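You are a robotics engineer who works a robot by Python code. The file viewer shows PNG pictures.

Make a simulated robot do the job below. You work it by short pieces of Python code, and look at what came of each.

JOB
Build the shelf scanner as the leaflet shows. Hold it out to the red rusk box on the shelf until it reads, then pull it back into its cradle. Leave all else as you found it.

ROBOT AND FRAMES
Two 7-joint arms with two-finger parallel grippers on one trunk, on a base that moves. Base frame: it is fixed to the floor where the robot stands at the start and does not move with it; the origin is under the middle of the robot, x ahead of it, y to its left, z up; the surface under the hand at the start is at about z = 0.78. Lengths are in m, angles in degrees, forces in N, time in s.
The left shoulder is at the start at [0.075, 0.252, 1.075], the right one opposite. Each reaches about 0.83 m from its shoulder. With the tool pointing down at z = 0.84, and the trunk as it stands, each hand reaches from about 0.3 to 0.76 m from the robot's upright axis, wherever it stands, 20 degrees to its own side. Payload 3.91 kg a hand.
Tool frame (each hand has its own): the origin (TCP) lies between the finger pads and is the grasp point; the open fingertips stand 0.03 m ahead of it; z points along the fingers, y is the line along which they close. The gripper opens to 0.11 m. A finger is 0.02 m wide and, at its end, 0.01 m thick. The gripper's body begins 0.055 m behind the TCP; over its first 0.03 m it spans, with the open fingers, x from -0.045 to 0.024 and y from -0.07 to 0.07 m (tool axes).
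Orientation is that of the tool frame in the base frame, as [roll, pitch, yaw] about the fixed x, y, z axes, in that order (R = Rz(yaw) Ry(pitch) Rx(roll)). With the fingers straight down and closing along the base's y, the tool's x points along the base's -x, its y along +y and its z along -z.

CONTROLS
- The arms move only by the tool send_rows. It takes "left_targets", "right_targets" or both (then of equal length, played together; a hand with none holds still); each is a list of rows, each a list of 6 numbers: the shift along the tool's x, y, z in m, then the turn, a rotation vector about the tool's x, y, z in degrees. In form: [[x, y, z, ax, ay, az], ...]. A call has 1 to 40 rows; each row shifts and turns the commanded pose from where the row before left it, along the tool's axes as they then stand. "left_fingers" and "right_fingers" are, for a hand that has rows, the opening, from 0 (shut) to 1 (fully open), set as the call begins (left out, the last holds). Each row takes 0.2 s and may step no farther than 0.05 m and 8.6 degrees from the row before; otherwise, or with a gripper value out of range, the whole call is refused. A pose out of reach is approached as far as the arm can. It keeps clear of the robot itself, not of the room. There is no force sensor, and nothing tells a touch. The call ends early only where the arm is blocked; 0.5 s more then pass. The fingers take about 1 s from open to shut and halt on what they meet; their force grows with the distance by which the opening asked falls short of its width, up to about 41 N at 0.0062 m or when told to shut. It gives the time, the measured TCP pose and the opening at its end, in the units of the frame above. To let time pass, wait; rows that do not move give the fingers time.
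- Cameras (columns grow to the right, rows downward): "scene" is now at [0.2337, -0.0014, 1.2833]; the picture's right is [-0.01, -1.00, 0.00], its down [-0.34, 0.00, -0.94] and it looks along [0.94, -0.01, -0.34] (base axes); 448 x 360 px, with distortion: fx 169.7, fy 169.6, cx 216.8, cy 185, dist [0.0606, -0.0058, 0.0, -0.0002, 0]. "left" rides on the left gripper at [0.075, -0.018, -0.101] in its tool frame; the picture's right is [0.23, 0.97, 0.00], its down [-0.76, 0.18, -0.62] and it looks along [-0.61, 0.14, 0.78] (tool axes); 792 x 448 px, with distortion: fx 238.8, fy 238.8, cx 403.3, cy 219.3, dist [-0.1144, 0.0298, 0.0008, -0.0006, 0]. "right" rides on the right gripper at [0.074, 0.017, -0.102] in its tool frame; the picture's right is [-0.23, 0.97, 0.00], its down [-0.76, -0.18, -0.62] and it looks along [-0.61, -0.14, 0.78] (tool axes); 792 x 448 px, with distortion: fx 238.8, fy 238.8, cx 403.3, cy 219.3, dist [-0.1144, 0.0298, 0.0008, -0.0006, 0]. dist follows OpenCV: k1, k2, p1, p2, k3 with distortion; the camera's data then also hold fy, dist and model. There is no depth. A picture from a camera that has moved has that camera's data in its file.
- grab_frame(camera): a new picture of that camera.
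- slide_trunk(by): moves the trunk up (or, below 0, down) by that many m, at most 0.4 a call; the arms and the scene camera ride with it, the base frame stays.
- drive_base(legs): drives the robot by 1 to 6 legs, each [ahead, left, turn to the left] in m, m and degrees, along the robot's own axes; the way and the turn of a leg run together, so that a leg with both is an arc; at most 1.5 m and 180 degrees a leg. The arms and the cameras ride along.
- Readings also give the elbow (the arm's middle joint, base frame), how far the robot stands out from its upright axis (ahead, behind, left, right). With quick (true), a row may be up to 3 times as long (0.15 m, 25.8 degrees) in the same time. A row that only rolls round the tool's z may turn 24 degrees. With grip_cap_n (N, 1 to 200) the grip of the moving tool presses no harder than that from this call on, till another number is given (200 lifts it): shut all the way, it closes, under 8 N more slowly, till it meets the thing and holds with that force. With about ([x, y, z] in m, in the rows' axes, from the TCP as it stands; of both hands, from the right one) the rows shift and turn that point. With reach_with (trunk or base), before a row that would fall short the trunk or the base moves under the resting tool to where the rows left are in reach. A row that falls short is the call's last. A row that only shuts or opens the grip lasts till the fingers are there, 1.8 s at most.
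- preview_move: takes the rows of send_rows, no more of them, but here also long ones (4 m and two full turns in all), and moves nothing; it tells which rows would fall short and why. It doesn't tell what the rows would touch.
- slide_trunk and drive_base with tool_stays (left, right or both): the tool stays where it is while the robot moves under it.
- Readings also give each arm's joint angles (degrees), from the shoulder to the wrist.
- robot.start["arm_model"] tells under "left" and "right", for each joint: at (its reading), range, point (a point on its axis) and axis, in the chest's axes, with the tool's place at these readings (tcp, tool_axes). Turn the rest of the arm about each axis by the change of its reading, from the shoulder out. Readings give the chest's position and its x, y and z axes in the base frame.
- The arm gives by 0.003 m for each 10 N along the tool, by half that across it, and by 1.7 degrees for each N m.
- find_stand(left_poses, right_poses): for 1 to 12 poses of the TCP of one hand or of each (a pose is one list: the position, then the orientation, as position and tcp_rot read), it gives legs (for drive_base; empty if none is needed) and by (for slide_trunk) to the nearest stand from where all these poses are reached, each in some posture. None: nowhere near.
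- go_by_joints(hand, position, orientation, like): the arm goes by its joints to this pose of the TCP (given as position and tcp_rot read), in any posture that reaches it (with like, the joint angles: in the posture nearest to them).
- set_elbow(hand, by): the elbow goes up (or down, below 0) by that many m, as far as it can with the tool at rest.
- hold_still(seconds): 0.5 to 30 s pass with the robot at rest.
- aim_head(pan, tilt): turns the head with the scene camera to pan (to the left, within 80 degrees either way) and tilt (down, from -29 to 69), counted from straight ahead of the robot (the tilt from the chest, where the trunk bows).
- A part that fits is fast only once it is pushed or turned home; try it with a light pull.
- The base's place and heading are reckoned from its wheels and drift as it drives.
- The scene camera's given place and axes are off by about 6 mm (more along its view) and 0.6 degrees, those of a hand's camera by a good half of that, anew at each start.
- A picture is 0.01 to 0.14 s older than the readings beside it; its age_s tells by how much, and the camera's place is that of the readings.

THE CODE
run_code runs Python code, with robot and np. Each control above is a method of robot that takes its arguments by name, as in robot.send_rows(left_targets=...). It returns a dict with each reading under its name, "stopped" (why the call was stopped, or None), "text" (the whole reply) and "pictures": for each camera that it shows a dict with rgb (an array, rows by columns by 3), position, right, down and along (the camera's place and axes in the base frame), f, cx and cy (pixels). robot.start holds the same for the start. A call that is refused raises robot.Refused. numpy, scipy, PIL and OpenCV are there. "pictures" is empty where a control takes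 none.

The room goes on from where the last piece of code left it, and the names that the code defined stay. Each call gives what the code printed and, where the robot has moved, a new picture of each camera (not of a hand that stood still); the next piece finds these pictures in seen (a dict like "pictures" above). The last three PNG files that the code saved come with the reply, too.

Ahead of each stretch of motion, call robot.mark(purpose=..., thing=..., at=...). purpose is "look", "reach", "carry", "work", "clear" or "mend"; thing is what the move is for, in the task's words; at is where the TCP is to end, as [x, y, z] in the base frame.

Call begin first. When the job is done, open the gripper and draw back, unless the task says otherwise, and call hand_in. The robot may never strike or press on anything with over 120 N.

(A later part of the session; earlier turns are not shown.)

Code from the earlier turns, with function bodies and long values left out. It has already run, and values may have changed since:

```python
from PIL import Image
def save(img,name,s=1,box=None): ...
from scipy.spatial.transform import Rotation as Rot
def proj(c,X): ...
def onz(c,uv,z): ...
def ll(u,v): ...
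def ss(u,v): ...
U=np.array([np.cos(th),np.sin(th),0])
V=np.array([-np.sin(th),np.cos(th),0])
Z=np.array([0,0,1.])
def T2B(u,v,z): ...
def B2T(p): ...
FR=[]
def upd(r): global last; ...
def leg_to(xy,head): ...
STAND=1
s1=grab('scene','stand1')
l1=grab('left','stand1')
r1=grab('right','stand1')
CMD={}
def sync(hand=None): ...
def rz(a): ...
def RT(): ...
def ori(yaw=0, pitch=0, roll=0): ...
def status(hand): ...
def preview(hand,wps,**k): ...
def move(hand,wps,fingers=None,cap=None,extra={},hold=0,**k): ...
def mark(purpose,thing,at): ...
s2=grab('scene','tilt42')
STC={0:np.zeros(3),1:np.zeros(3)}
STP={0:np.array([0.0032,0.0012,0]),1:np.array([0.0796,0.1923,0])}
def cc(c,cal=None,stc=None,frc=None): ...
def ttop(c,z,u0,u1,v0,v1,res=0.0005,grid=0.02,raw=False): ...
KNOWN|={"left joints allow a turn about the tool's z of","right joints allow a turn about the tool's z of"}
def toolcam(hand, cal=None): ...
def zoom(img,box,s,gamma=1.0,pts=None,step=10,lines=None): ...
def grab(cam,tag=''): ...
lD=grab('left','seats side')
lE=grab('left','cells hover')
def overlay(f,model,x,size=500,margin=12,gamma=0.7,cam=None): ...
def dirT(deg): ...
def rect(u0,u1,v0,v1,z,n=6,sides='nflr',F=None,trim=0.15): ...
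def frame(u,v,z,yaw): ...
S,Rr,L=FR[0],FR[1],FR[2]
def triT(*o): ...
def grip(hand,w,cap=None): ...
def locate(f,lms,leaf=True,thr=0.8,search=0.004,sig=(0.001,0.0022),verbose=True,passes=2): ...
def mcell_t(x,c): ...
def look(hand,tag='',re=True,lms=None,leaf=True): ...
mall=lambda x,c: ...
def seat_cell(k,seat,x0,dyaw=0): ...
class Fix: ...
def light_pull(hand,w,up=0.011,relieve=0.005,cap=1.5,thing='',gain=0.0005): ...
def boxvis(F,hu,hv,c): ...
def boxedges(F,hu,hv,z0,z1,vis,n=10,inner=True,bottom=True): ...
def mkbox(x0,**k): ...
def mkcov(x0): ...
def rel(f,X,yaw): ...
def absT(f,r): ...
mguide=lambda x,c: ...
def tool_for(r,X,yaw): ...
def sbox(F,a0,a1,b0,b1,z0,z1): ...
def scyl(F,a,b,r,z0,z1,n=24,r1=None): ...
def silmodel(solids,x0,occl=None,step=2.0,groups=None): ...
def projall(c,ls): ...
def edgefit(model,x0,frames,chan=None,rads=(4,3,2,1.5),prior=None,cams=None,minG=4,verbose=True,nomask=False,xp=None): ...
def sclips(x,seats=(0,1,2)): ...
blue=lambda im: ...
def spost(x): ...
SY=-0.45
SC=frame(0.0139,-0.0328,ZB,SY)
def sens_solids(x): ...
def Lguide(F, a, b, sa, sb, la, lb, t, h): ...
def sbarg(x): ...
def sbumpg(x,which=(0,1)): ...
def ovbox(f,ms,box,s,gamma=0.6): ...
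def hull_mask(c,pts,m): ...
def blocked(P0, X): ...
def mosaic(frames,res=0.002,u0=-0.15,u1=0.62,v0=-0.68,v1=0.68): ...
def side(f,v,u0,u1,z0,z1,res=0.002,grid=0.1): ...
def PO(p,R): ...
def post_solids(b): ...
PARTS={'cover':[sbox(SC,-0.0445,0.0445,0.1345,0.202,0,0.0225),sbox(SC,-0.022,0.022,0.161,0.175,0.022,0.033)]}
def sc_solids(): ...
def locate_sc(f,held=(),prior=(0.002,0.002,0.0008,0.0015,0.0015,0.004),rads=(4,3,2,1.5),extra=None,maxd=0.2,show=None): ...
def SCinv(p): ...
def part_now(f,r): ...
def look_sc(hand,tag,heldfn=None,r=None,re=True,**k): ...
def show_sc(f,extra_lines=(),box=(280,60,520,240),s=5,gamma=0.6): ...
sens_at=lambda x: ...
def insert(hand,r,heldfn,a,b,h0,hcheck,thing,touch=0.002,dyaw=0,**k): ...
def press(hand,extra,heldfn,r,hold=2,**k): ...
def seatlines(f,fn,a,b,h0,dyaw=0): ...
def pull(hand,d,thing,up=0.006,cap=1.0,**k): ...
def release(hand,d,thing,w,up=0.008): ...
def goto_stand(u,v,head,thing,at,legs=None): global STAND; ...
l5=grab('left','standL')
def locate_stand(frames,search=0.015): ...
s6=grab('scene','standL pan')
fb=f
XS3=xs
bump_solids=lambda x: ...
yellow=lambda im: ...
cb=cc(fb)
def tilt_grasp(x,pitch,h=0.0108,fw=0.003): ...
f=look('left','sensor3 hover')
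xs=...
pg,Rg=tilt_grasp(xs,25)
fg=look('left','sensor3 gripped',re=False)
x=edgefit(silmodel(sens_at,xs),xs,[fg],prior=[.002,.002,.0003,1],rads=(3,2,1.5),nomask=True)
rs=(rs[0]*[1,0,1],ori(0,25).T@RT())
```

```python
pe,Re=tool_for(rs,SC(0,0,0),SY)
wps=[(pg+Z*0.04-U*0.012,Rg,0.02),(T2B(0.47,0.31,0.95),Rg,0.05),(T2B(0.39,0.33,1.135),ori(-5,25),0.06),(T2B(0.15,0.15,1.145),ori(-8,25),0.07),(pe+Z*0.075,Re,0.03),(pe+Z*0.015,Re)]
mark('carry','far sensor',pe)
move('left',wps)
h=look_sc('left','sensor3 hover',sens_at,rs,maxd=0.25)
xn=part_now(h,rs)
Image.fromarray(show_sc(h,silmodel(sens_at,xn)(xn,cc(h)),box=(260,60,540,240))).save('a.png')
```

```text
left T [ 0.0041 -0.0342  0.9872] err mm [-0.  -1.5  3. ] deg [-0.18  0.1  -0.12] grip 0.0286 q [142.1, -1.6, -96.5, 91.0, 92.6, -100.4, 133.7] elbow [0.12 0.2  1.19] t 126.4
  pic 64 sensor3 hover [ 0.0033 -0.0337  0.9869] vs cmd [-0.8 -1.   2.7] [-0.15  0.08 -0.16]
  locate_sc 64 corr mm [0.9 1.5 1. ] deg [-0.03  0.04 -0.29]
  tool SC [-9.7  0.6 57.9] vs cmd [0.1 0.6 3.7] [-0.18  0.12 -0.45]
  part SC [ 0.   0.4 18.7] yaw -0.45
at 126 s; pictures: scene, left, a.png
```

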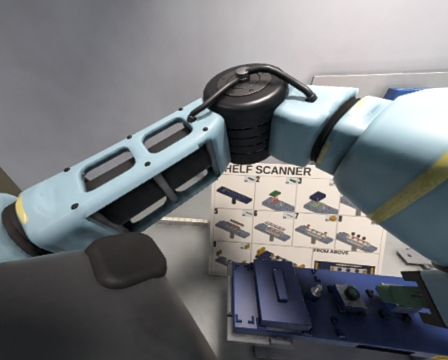

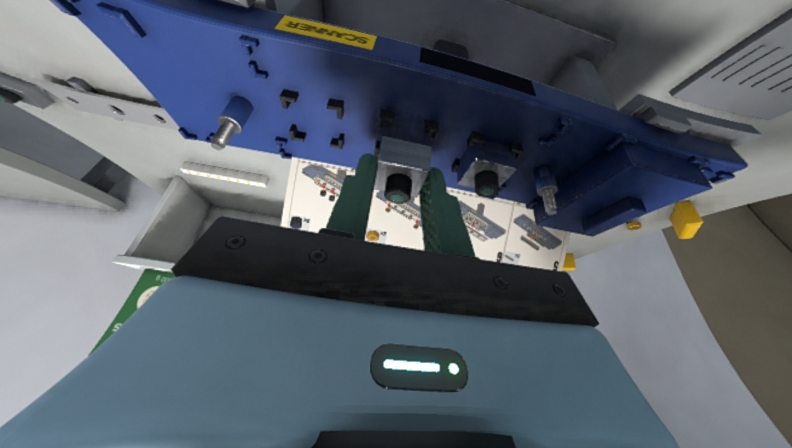

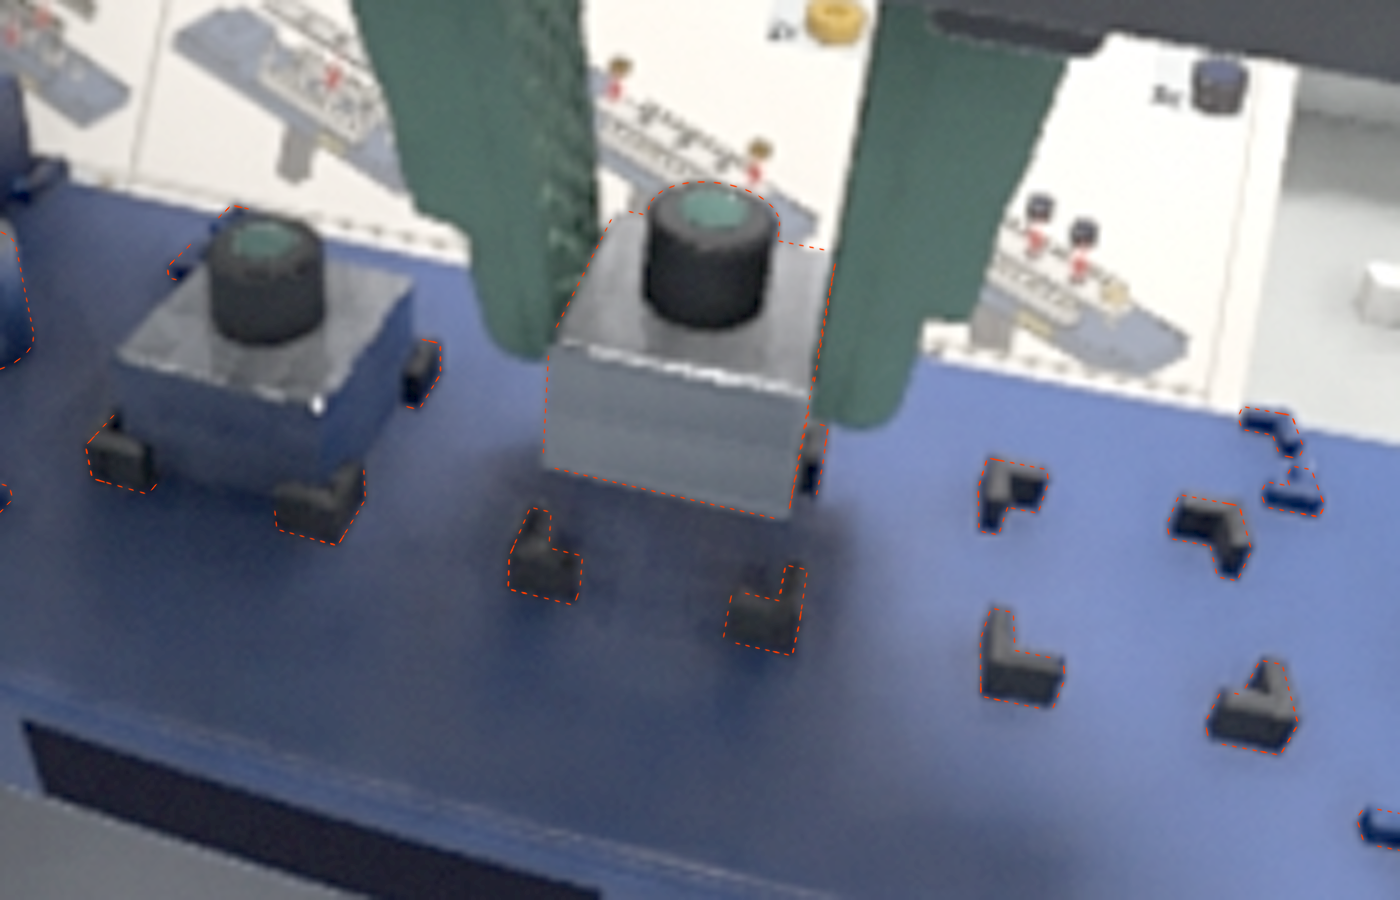

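```python
f,dz=insert('left',rs,sens_at,0,0.0,0,0.0075,'far sensor',maxd=0.25)
print(dz)
if dz<0.002:
    f1,d=press('left',0.004,sens_at,rs,maxd=0.25)
    release('left',d,'far sensor',0.044)
    f=look_sc('left','released',sens_at,rs,maxd=0.25)
Image.fromarray(show_sc(f,seatlines(f,sens_at,0,0.0,0),box=(300,100,520,230),s=6)).save('a.png')
```

```text
left T [ 0.0048 -0.033   0.9764] err mm [ 0.7 -0.3 -0.3] deg [-0.09  0.    0.43] grip 0.0286 q [141.0, -1.8, -97.2, 91.2, 91.8, -99.8, 134.7] elbow [0.12 0.2  1.18] t 127.1
  pic 65 low [ 0.0043 -0.0328  0.9762] vs cmd [ 0.2 -0.1 -0.5] [-0.09 -0.05  0.31]
  locate_sc 65 corr mm [-0.1  0.4  0.6] deg [-0.1   0.05 -0.23]
  tool SC [-9.6  0.3 46.8] vs cmd [0.1 0.3 0.1] [-0.19 -0.    0.08]
  part SC [0.1 0.2 7.6] yaw 0.08
left T [ 0.0044 -0.034   0.97  ] err mm [ 0.3 -1.3  2.8] deg [ 0.27 -0.2   0.4 ] grip 0.0286 q [141.0, -2.2, -98.6, 91.1, 92.0, -98.7, 134.8] elbow [0.12 0.2  1.18] t 128.2
  pic 66 down [ 0.0038 -0.0333  0.9687] vs cmd [-0.3 -0.6  1.5] [ 0.22 -0.14  0.36]
  locate_sc 66 corr mm [0.5 0.6 1.1] deg [-0.11  0.05 -0.27]
  tool SC [-9.6  0.1 39.8] vs cmd [0.2 0.1 2.6] [ 0.12 -0.09  0.1 ]
  part SC [0.2 0.2 0.6] yaw 0.1
0.0006459262754427986
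left T [ 0.0043 -0.0341  0.9699] err mm [ 0.2 -1.3  6.7] deg [ 0.09 -0.2   0.41] grip 0.0286 q [140.9, -2.2, -98.6, 91.1, 91.8, -98.8, 134.9] elbow [0.12 0.2  1.18] t 128.9
  pic 67 pushed [ 0.0037 -0.0333  0.9686] vs cmd [-0.5 -0.6  5.4] [ 0.09 -0.18  0.39]
  locate_sc 67 corr mm [0.6 0.7 1.1] deg [-0.08  0.05 -0.24]
  tool SC [-9.7  0.1 39.7] vs cmd [0.1 0.1 6.5] [ 0.01 -0.13  0.15]
  part SC [0.2 0.1 0.5] yaw 0.15
left T [ 0.0055 -0.0341  0.9701] err mm [ 1.4 -1.4  0.8] deg [ 0.63 -0.2   0.37] grip 0.044 q [140.8, -2.3, -98.7, 90.7, 92.0, -99.0, 134.5] elbow [0.12 0.2  1.18] t 129.6
  pic 68 released [ 0.0045 -0.034   0.9692] vs cmd [ 0.4 -1.3 -0.1] [ 0.58 -0.18  0.37]
  locate_sc 68 corr mm [ 0.6  0.8 -0.1] deg [-0.07  0.04 -0.22]
  tool SC [-8.8 -0.5 39.1] vs cmd [ 1.  -0.5 -0.2] [ 0.51 -0.14  0.15]
  part SC [ 1.1 -0.1 -0.1] yaw 0.15
at 130 s; pictures: scene, left, a.png
```

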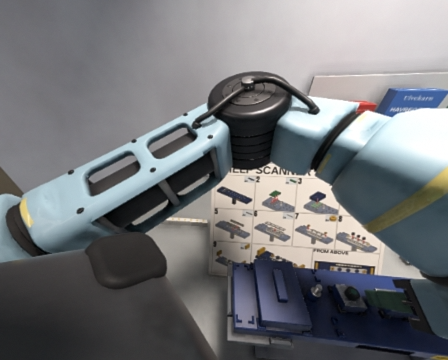

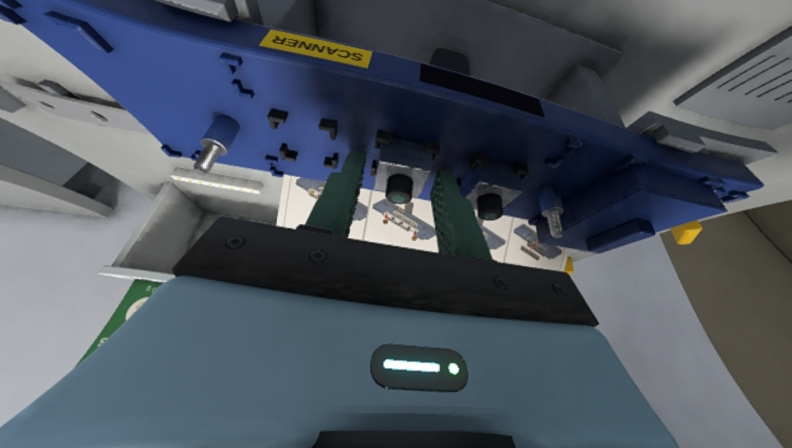

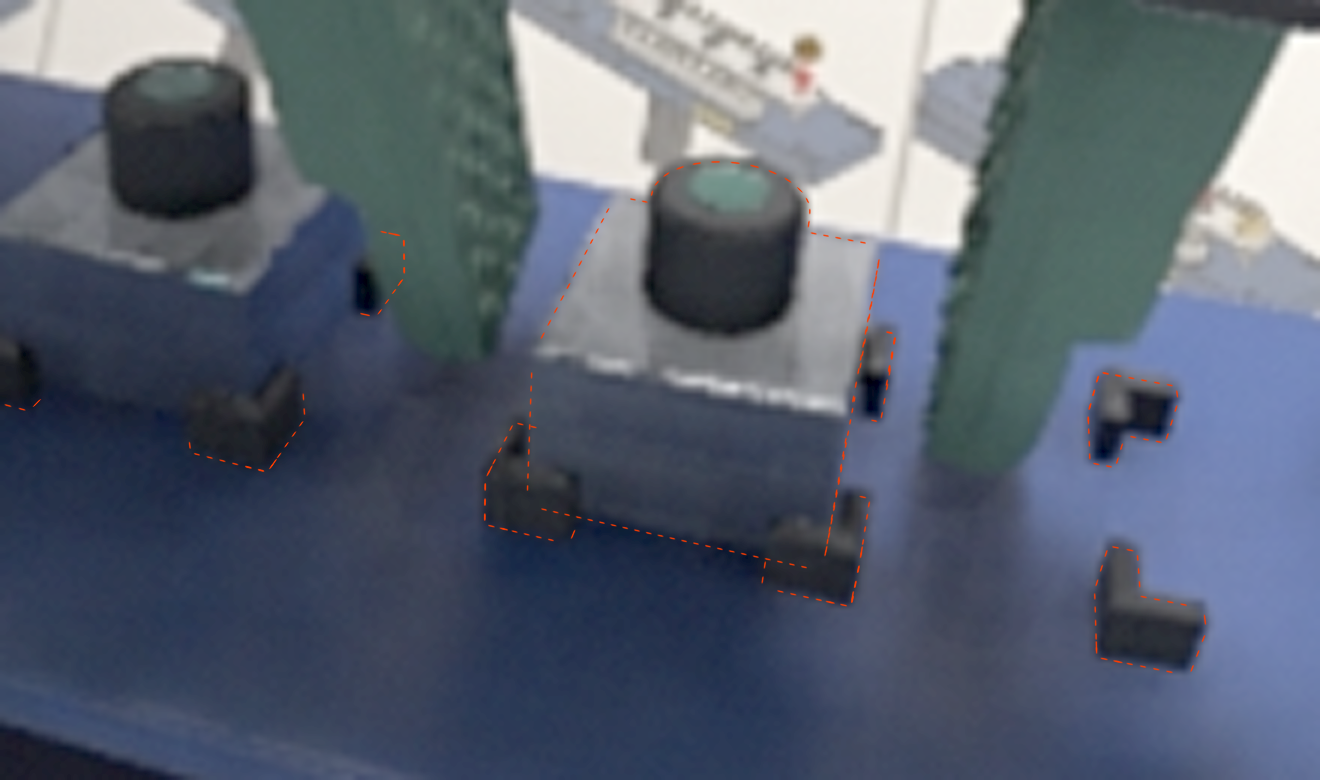

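```python
PARTS['s2']=sens_at(np.r_[B2T(SC(0,0.0,0)),SY])
locate(s6,[],leaf=True,sig=(0.003,0.004))
box_solids=lambda x:[sbox(frame(*x[:4]),-x[4],x[4],-x[5],x[5],0,x[6])]
fr=[l5,FR[47],FR[28],lD,lE,s6]
x0=[0.275,0.372,0.7813,0,0.007,0.09,0.018]
ims=[ttop(q,0.80,0.22,0.34,0.26,0.5,res=0.0004,grid=0.02) for q in fr]
Image.fromarray(np.vstack([np.hstack(ims[:2]),np.hstack(ims[2:4]),np.hstack(ims[4:])])).save('a.png')
```

```text
locate 61 n 0 125 med [0.   0.12] corr mm [-0.1  0.8 -0.6] deg [ 0.01 -0.1  -0.05] tool
at 130 s; pictures: a.png
```

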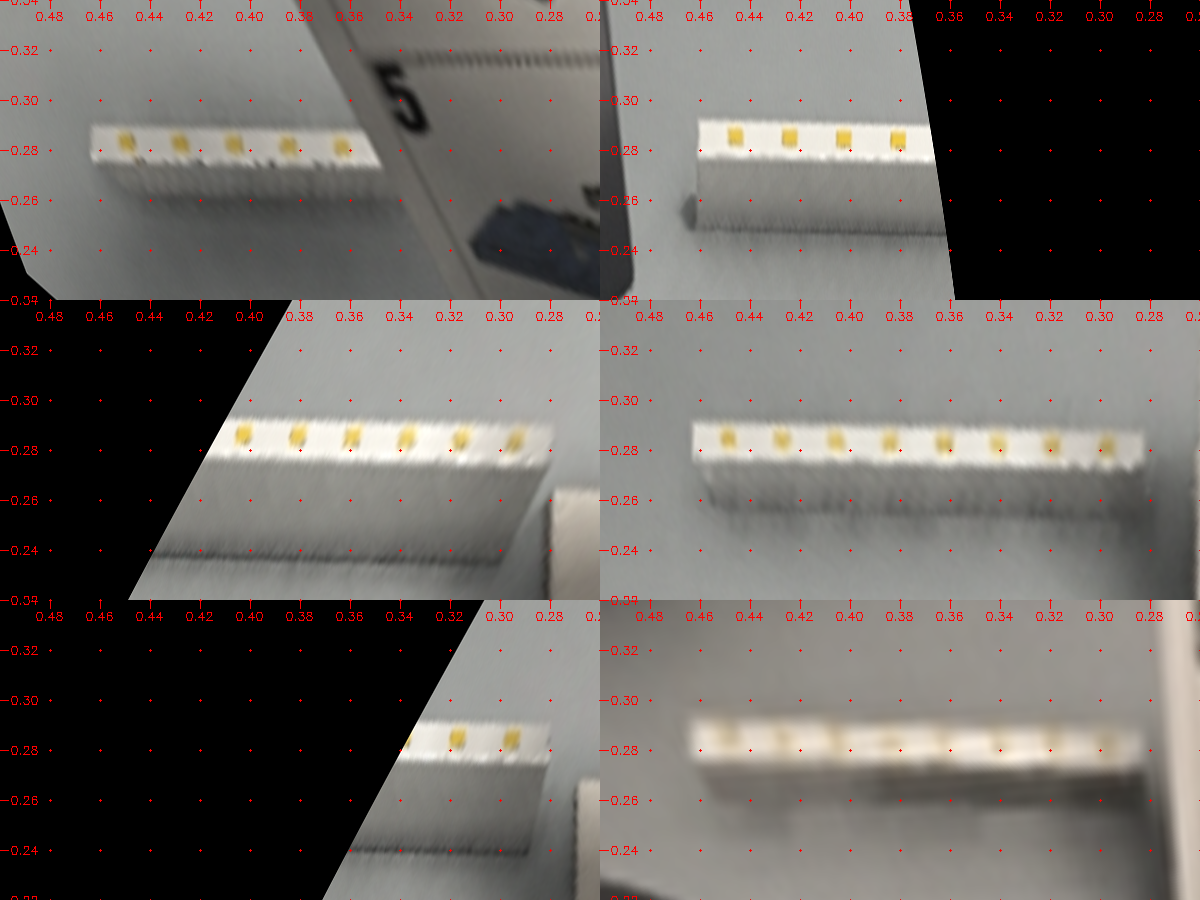

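```python
XB1=np.array([0.2825,0.372,0.7813,-0.8,0.007,0.09,0.0185])
p0,R0=CMD['left']; Rg=ori(-90+XB1[3]); ph=T2B(XB1[0],XB1[1],0.855)
wps=[(p0+Z*0.07-U*0.01,R0,0.03),(T2B(0.09,0.22,1.09),ori(-45,10),0.06),(T2B(0.25,0.405,1.03),Rg,0.06),(T2B(XB1[0],XB1[1]+0.008,0.92),Rg,0.03),(ph,Rg)]
preview('left',wps)
mark('reach','left light bar',T2B(XB1[0],XB1[1],0.82))
move('left',wps,fingers=0.036/0.11,cap=38)
f=look('left','bar1 hover')
def bar_lines(x,c,F=None):
    F=F or frame(*x[:4]); o=[]
    for k in range(8):
        b=(k-3.5)*x[7]; o+=rect(-x[8],x[8],b-x[8],b+x[8],x[6]+0.0003,3,F=F,trim=0.25)
    return o
def mkbar(x0):
    sm=silmodel(lambda x:box_solids(x),x0[:7],step=4)
    return lambda x,c: sm(x[:7],c)+bar_lines(x,c)
x0=np.r_[XB1,0.0215,0.003]
xb=edgefit(mkbar(x0),x0,[f,lD,l5,FR[47]],prior=[.003,.003,.0002,1,.001,.001,.002,.0005,.0005],rads=(3,2,1.5))
xb1=edgefit(mkbar(xb),xb,[f],prior=[.003,.003,.0001,1,.0001,.0001,.0001,.0001,.0001],rads=(3,2,1.5))
Image.fromarray(ovbox(f,[(mkbar(xb1),xb1)],(300,0,500,260),4,gamma=1)).save('a.png')
```

```text
19 rows: every row is in reach
left T [0.2808 0.3747 0.8514] err mm [-1.7  2.7 -3.6] deg [-0.1   0.2   0.12] grip 0.0358 q [104.3, 89.4, -79.5, 121.5, 86.7, -84.5, -13.7] elbow [0.18 0.66 1.07] t 133.8
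  pic 69 bar1 hover [0.2797 0.3743 0.851 ] vs cmd [-2.8  2.3 -4. ] [-0.06  0.25  0.14]
fit [ 0.2809  0.3729  0.7813 -0.9168  0.0076  0.0897  0.0196  0.0215  0.0032] n [315, 246, 265, 23] med px 0.38
fit [ 0.2805  0.3703  0.7813 -0.4495  0.0075  0.0898  0.0196  0.0215  0.0032] n [395] med px 0.52
at 134 s; pictures: scene, left, a.png
```

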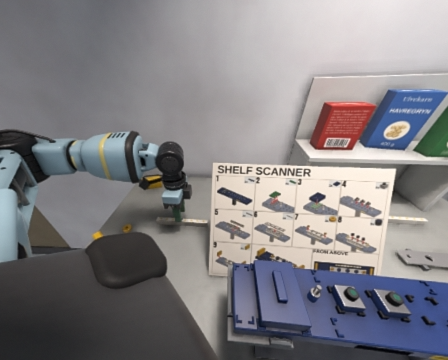

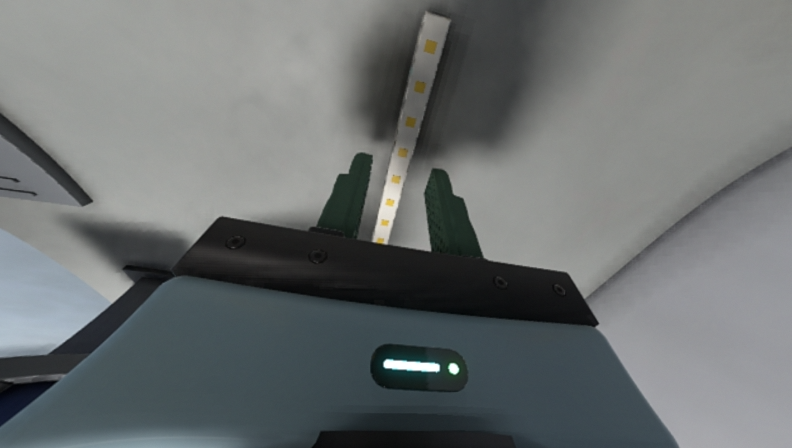

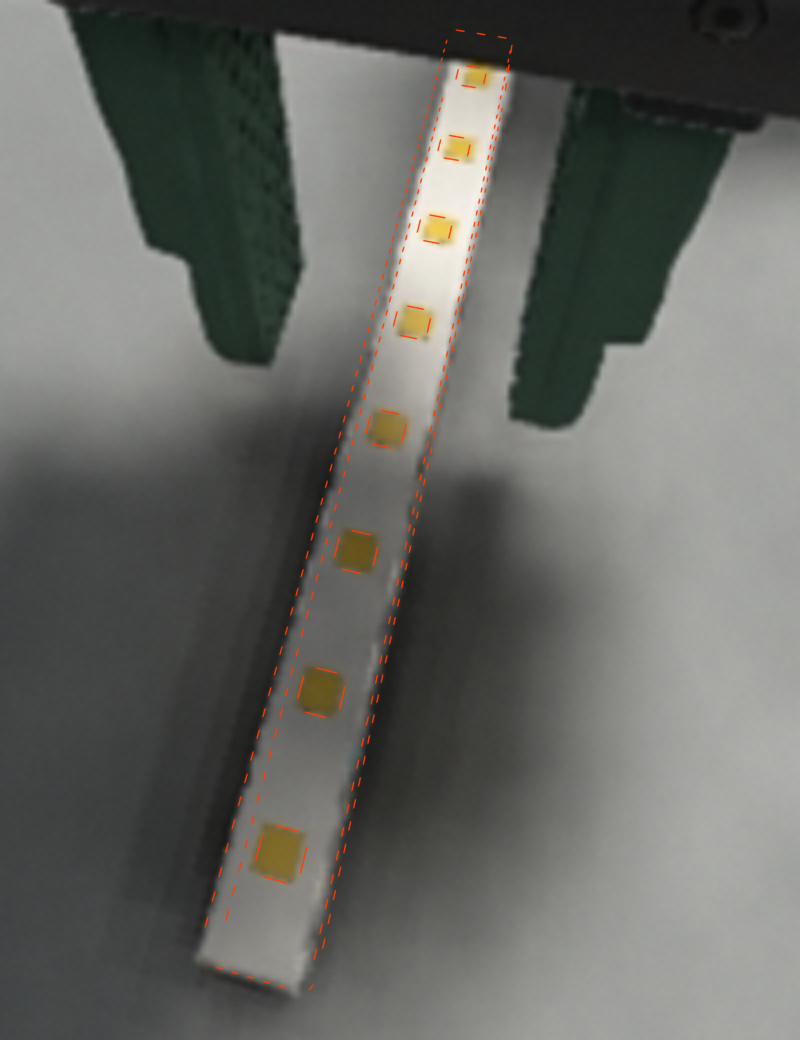

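```python
fbar=f
ylog=lambda im: 100*np.log(((im[...,0]+im[...,1])/2+10)/(im[...,2]+10))
x0=np.r_[0.2805,0.3705,0.7813,-0.8,0.007,0.09,0.0195,0.0215,0.0032]
xl=edgefit(bar_lines,x0,[fbar,lD,l5,FR[47],FR[28]],chan=ylog,prior=[.003,.003,.00001,1,.001,.001,.002,.0005,.0005],rads=(3,2,1.5))
xl1=edgefit(bar_lines,xl,[fbar],chan=ylog,prior=[.003,.003,.00001,1,.001,.001,.0005,.00003,.0005],rads=(3,2,1.5))
print(B2T(onz(cc(fbar),(437,14.5),0.7813+xl1[6])))
BARD=[0.007,0.09,0.0195,xl[7],0.003]
pg=T2B(xl1[0],xl1[1],0.7813+0.009+0.03); Rg=ori(-90+xl1[3])
move('left',[(pg,Rg)],v=0.02)
grip('left',0,cap=38)
fg=look('left','bar1 gripped',re=False)
xg=edgefit(bar_lines,xl1,[fg],chan=ylog,prior=[.003,.003,.00001,1,.001,.001,.001,.00003,.0005],rads=(3,2,1.5))
rb1=rel(fg,T2B(xg[0],xg[1],xg[2]+xg[6]-0.0195),xg[3]); print(rb1[0],np.degrees(Rot.from_matrix(rb1[1]@(ori(-90).T@RT()).T).as_rotvec()))
Image.fromarray(ovbox(fg,[(bar_lines,xg)],(300,0,500,260),3,gamma=1)).save('a.png')
```

```text
fit [ 0.2797  0.3717  0.7813 -1.2602  0.007   0.09    0.0211  0.0214  0.0028] n [71, 96, 60, 48, 72] med px 0.18
fit [ 0.2798  0.3706  0.7813 -1.2615  0.007   0.09    0.0206  0.0214  0.0027] n [84] med px 0.13
[0.2811 0.4602 0.8019]
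left T [0.2799 0.3691 0.8213] err mm [ 0.1 -1.6  1. ] deg [-0.2   0.2   0.08] grip 0.0358 q [101.0, 87.9, -81.5, 120.4, 83.6, -80.2, -13.4] elbow [0.19 0.66 1.07] t 134.7
left T [0.2797 0.3691 0.8214] err mm [-0.1 -1.5  1.1] deg [-0.11 -0.3   0.08] grip 0.0129 q [101.0, 88.0, -81.5, 120.9, 83.0, -80.1, -13.0] elbow [0.19 0.66 1.07] t 135.4
  pic 70 bar1 gripped [0.279  0.3689 0.8212] vs cmd [-0.8 -1.7  0.9] [-0.13 -0.33  0.06]
fit [ 0.2792  0.3697  0.7813 -1.226   0.007   0.09    0.0207  0.0214  0.0027] n [69] med px 0.12
[0.0009 0.     0.0387] [0.334  0.1252 0.0267]
at 135 s; pictures: scene, left, a.png
```

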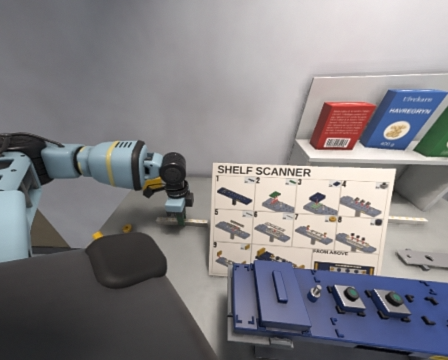

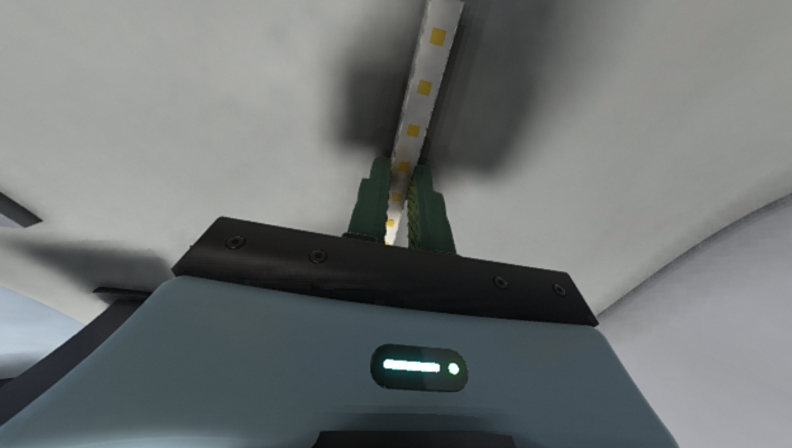

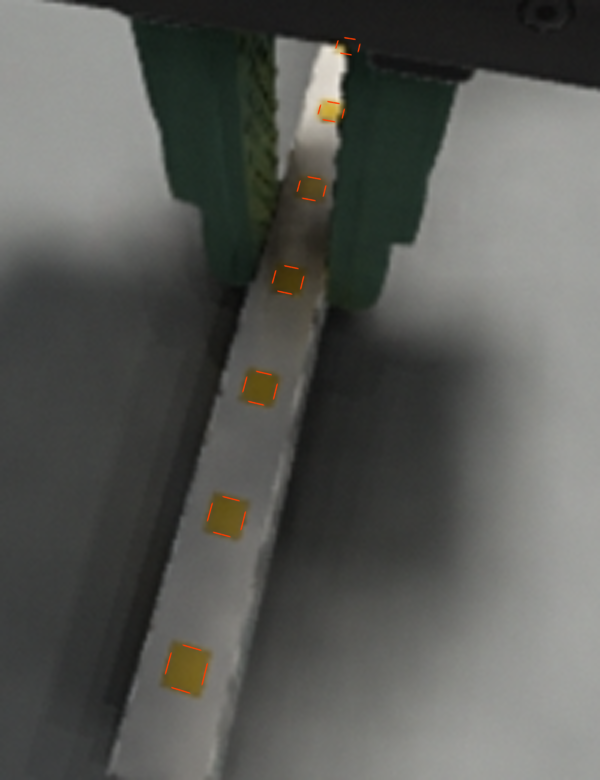

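```python
rb1=(np.array([0.0009,0,0.0399]),ori(-90).T@RT())
x0=[0.352,-0.362,0.7813,0,0.007,0.09,0.02]
fr=[Rr,L,r1,S,s2,s1]
Image.fromarray(np.vstack([np.hstack([ttop(q,0.8013,0.14,0.40,-0.63,-0.25,res=0.00055,grid=0.02) for q in pair]) for pair in ((Rr,L),(r1,s1))])).save('a.png')
Image.fromarray(np.hstack([ttop(q,0.80,-0.11,0.07,-0.55,-0.22,res=0.00048,grid=0.02) for q in (Rr,l1)])).save('b.png')
```

```text
at 135 s; pictures: a.png, b.png
```

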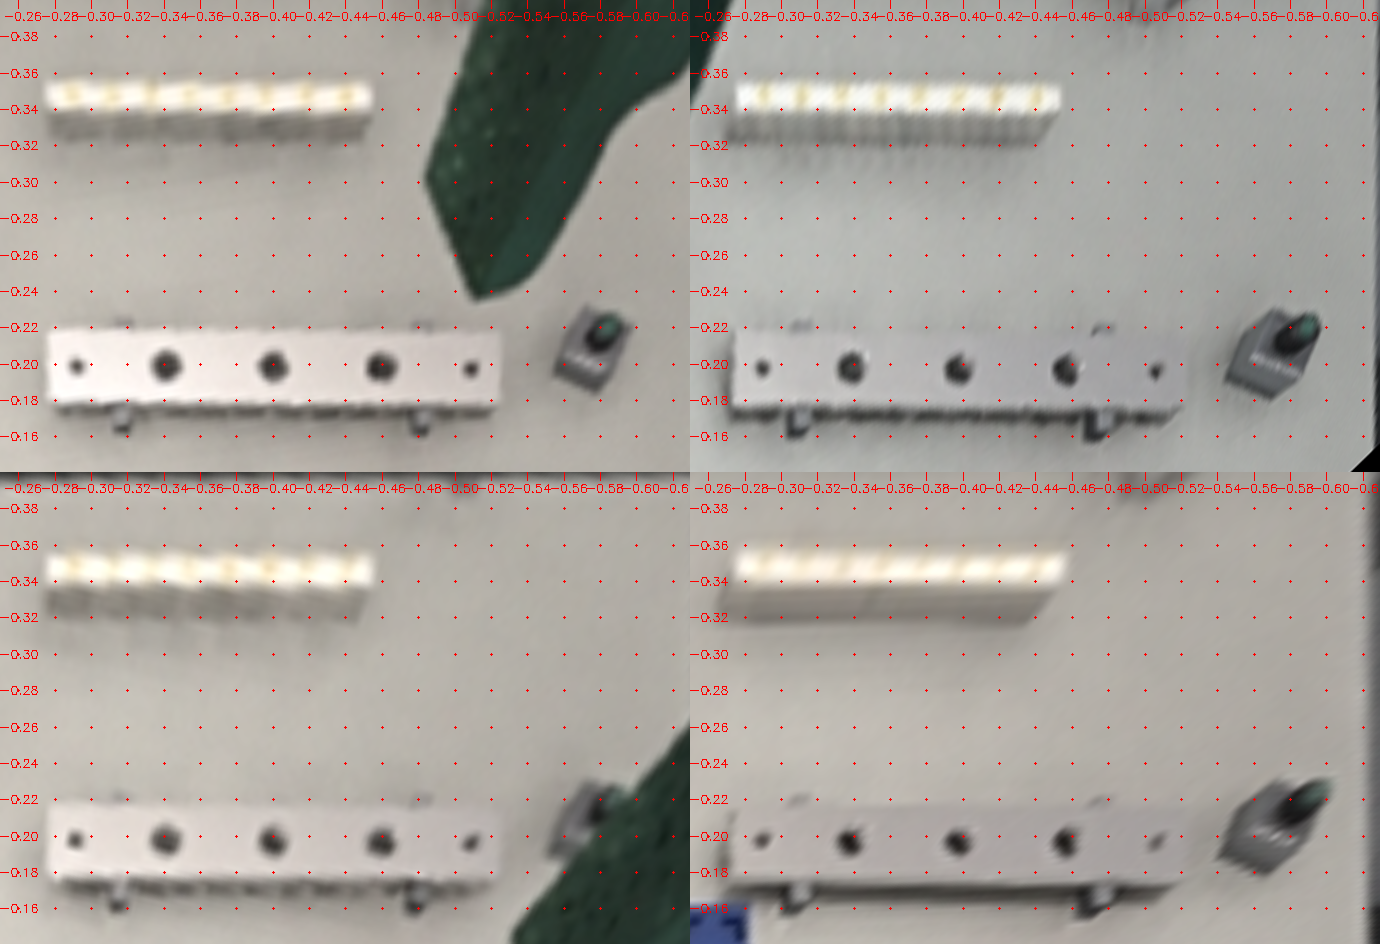

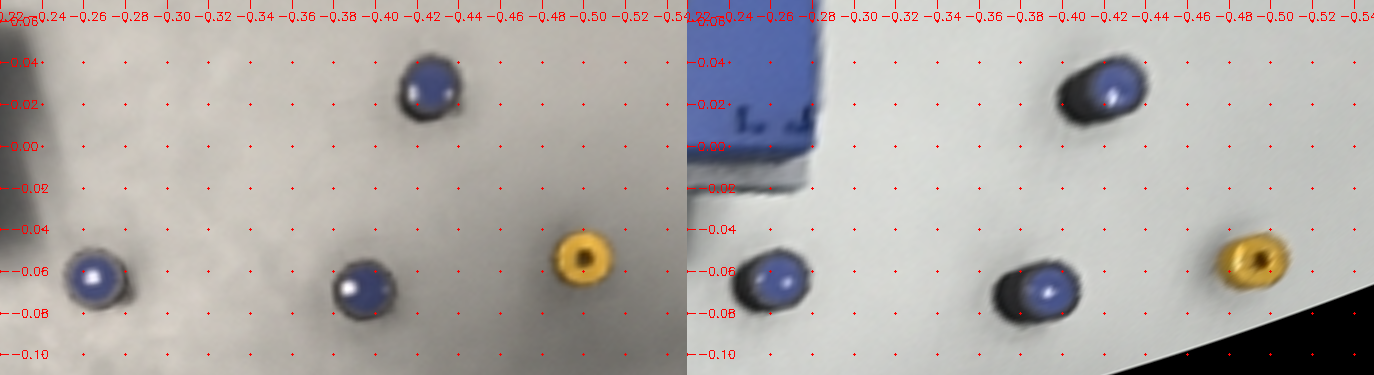

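```python
cS,c1,c2,c6,cL=cc(S),cc(s1),cc(s2),cc(s6),cc(L)
s25=lambda u,v:((u+.5)/2.5-.5,(v+.5)/2.5-.5)
print('shelf front top L',triT((cS,ss(763,590)),(c1,ss(674,591)),(c2,ss(686,363)),(c6,s25(773,395))))
print('shelf front top R',triT((cS,ss(1277,677)),(c1,ss(1044,596)),(c2,ss(1089,357)),(cL,ll(1410,376))))
print('side foot',triT((cS,ss(1190,838)),(c1,ss(1002,727)),(c2,ss(1002,499)),(cL,ll(1122,467))))
print('back top L',triT((cS,ss(795,424)),(c1,ss(674,421)),(c2,ss(692,125)),(c6,s25(783,196))))
print('red BL',triT((cS,ss(799,582)),(c1,ss(698,574)),(c2,ss(714,340)),(c6,s25(787,376))))
print('red BR',triT((cS,ss(893,593)),(c1,ss(783,575)),(c2,ss(806,341)),(c6,s25(881,377))))
print('red TR',triT((cS,ss(911,484)),(c1,ss(792,476)),(c2,ss(834,208)),(c6,s25(938,265))))
print('barcode',triT((cS,ss(847,571)),(c1,ss(742,559)),(c2,ss(764,322)),(c6,s25(841,360))))
print('green BL',triT((cS,ss(1088,635)),(c1,ss(929,588)),(c2,ss(968,352)),(cL,ll(1172,285))))
print('green BR',triT((cS,ss(1203,651)),(c1,ss(1003,588)),(c2,ss(1043,353)),(cL,ll(1318,327))))
print('blue BL',triT((cS,ss(940,598)),(c1,ss(818,571)),(c2,ss(848,335))))
print('blue BR',triT((cS,ss(1046,613)),(c1,ss(897,574)),(c2,ss(935,338)),(cL,ll(1130,240))))
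```

```text
shelf front top L (array([ 0.4079, -0.0444,  0.9956]), [0.8, 0.3, 1.1, 0.2])
shelf front top R (array([ 0.3976, -0.5182,  0.9979]), [0.9, 0.1, 0.7, 0.7])
side foot (array([ 0.3842, -0.503 ,  0.8043]), [1.2, 0.2, 0.4, 1.3])
back top L (array([ 0.5705, -0.0463,  1.2005]), [0.4, 0.2, 0.2, 0.1])
red BL (array([ 0.4661, -0.0835,  0.9968]), [0.7, 0.6, 0.5, 0.2])
red BR (array([ 0.4613, -0.2026,  0.9994]), [0.2, 0.1, 0.1, 0.1])
red TR (array([ 0.4652, -0.2011,  1.1402]), [0.9, 0.2, 0.7, 0.9])
barcode (array([ 0.4646, -0.1441,  1.0214]), [0.2, 0.3, 0.2, 0.1])
green BL (array([ 0.4221, -0.3905,  0.9981]), [0.4, 0.8, 0.1, 1.8])
green BR (array([ 0.427 , -0.4837,  0.9968]), [0.9, 0.8, 1.0, 0.4])
blue BL (array([ 0.4707, -0.2566,  1.0012]), [0.6, 0.5, 0.7])
blue BR (array([ 0.4579, -0.3611,  1.0034]), [0.3, 0.2, 0.6, 1.2])
at 135 s; pictures: none, as the robot has not moved
```

```python
p0,R0=CMD['left']
mark('carry','left light bar',T2B(0.25,0.43,1.03))
move('left',[(p0+Z*0.04+V*0.008,R0,0.02),(T2B(0.25,0.43,1.03),R0)])
def goto_stand(u,v,head,thing,at,purpose='reach'):
    global STAND
    s=STC[STAND]; Q=rz(-np.degrees(s[2])); o=STP[STAND]
    tgt=o+Q@(T2B(u,v,0)-o-[s[0],s[1],0]); hd=head-22.1-np.degrees(s[2])
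    leg=leg_to(tgt,hd); print('leg',np.round(leg,3))
    mark(purpose,thing,at)
    r=upd(robot.drive_base(legs=[leg]))
    print({k:r[k] for k in r if k not in KNOWN},r['robot x, y, heading'],r['stands out'],r['clock'])
    x,y,_=r['robot x, y, heading']; n=max(STC)+1; pn=np.array([x,y,0]); w=o+Q.T@(pn-o)+[s[0],s[1],0]
    STP[n]=pn; STC[n]=np.r_[(w-pn)[:2],s[2]]; STAND=n; sync()
    return r
r=goto_stand(-0.37,0.0,0,'stand for the third sensor',T2B(0.208,-0.575,0.82))
r=upd(robot.aim_head(pan=0,tilt=42))
s7=grab('scene','standM'); r7=grab('right','standM'); l7=grab('left','standM')
locate_stand([s7,r7])
status('left');status('right')
save(s7,'a.png',3)
```

```text
left T [0.2501 0.4279 1.032 ] err mm [ 0.1 -2.1  2. ] deg [-0.21 -0.3   0.08] grip 0.0129 q [115.2, 95.9, -55.6, 123.8, 107.0, -112.6, -14.9] elbow [0.15 0.69 1.1 ] t 137.3
leg [ 0.062 -0.335 44.781]
{} [0.1436, 0.1592, -21.5] [0.39, 0.308, 0.654, 0.547] 140.9
stand 3 [1.7 0.2] -0.12 [('scene', 110, 0.08, array([-0.1, -0. ,  0. ])), ('right', 83, 0.13, array([ 0.1,  0. , -0.3]))]
left T [-0.0552  0.4651  1.0328] err mm [0. 0. 0.] deg [0. 0. 0.] grip 0.0129 q [115.2, 95.8, -55.6, 123.9, 106.9, -112.6, -14.8] elbow [-0.31  0.58  1.1 ] t 142.4
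right T [-0.0326 -0.269   1.2057] err mm [0. 0. 0.] deg [0. 0. 0.] grip 0.1099 q [28.4, 136.3, 41.3, 110.8, 146.1, -97.6, 44.2] elbow [-0.26 -0.47  1.33] t 142.4
at 142 s; pictures: scene, right, left, a.png
```

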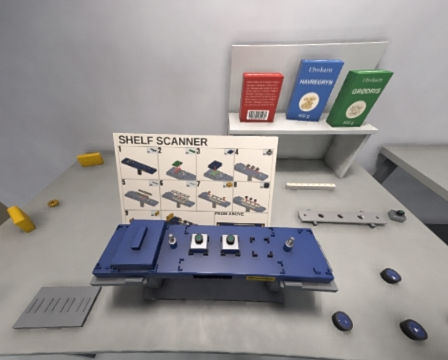

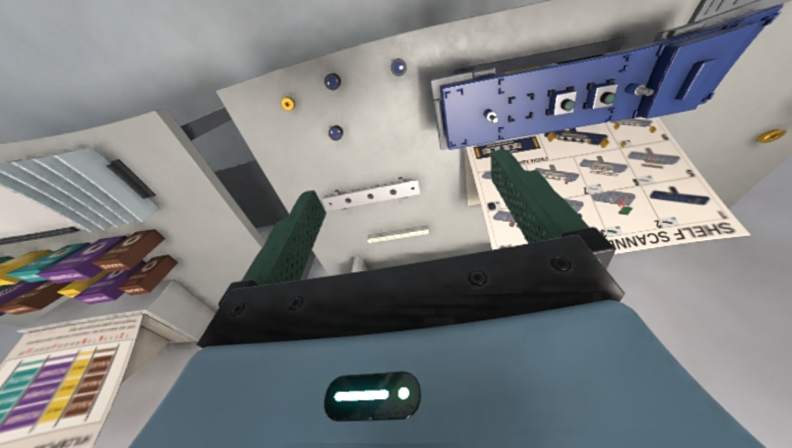

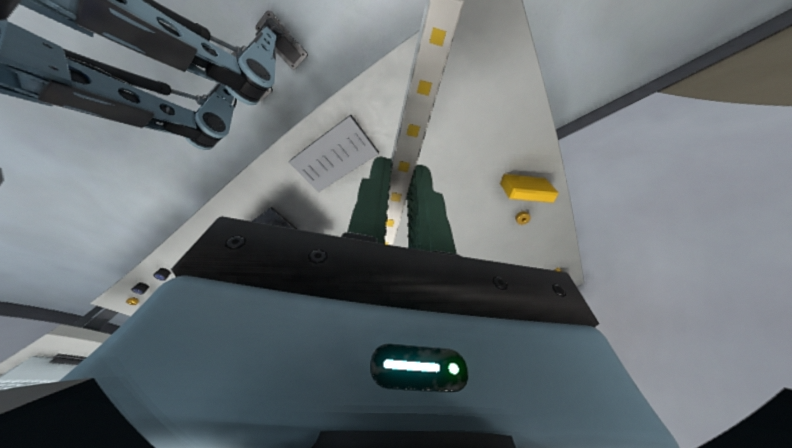

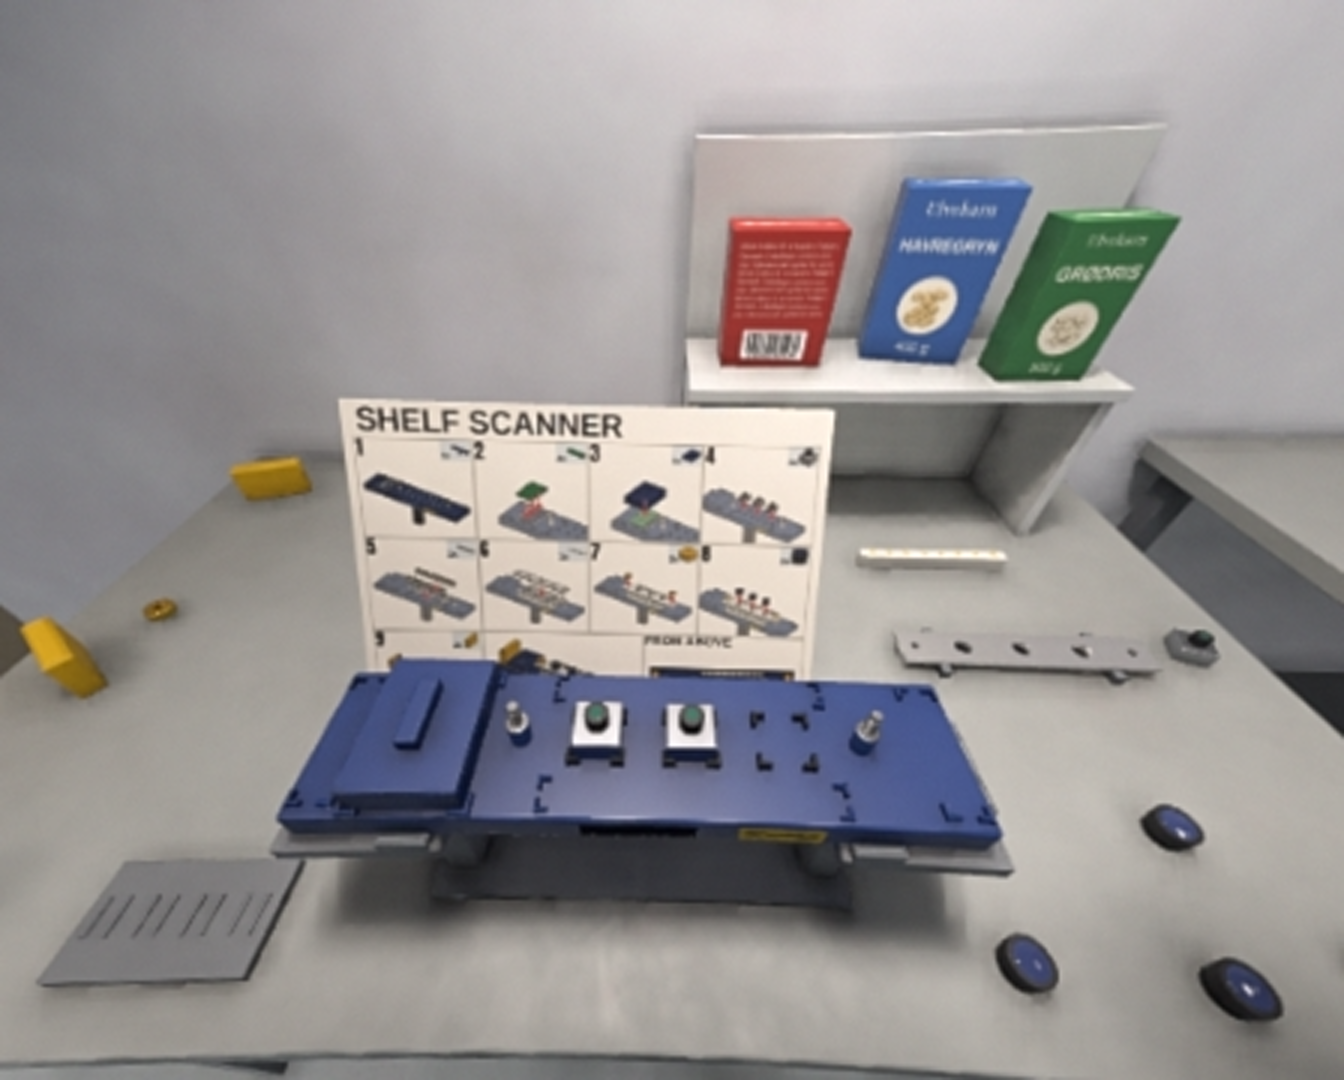

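```python
def tipsF(g,fp=(0.0094,0.0011,0.0297)): return np.array([[x*fp[0],s*(g/2+fp[1]),fp[2]] for s in(1,-1) for x in(-1,1)])
tr_=toolcam('right'); print(proj(tr_,tipsF(0.11)))
a=zoom(r7,(285,175,345,240),11,0.5,proj(tr_,tipsF(0.11))); b=zoom(FR[1],(475,135,535,200),11,0.5,proj(tr_,tipsF(0.11)))
c_=zoom(FR[5],(285,175,345,240),11,0.5,proj(tr_,tipsF(0.11))); d=zoom(r7,(475,135,535,200),11,0.5,proj(tr_,tipsF(0.11)))
Image.fromarray(np.vstack([np.hstack([a,b]),np.hstack([c_,d])])).save('a.png')
xs=np.array([0.209,-0.578,0.7813,-32.])
fr=[Rr,L,l1,s7,s2]
for it in range(2): xs=edgefit(silmodel(sens_at,xs),xs,fr,prior=[.005,.005,.0001,10],rads=(3,2,1.5))
XS2=xs
Image.fromarray(np.hstack([overlay(q,silmodel(sens_at,xs),xs,size=300,gamma=0.7) for q in fr])).save('b.png')
```

```text
[[489.363  177.3114]
 [488.7507 149.2934]
 [321.8115 210.6784]
 [309.4456 187.7603]]
fit [  0.2129  -0.5797   0.7813 -22.9112] n [56, 93, 54, 64, 56] med px 0.24
fit [  0.2129  -0.5796   0.7813 -22.6769] n [58, 90, 62, 62, 56] med px 0.25
at 142 s; pictures: a.png, b.png
```

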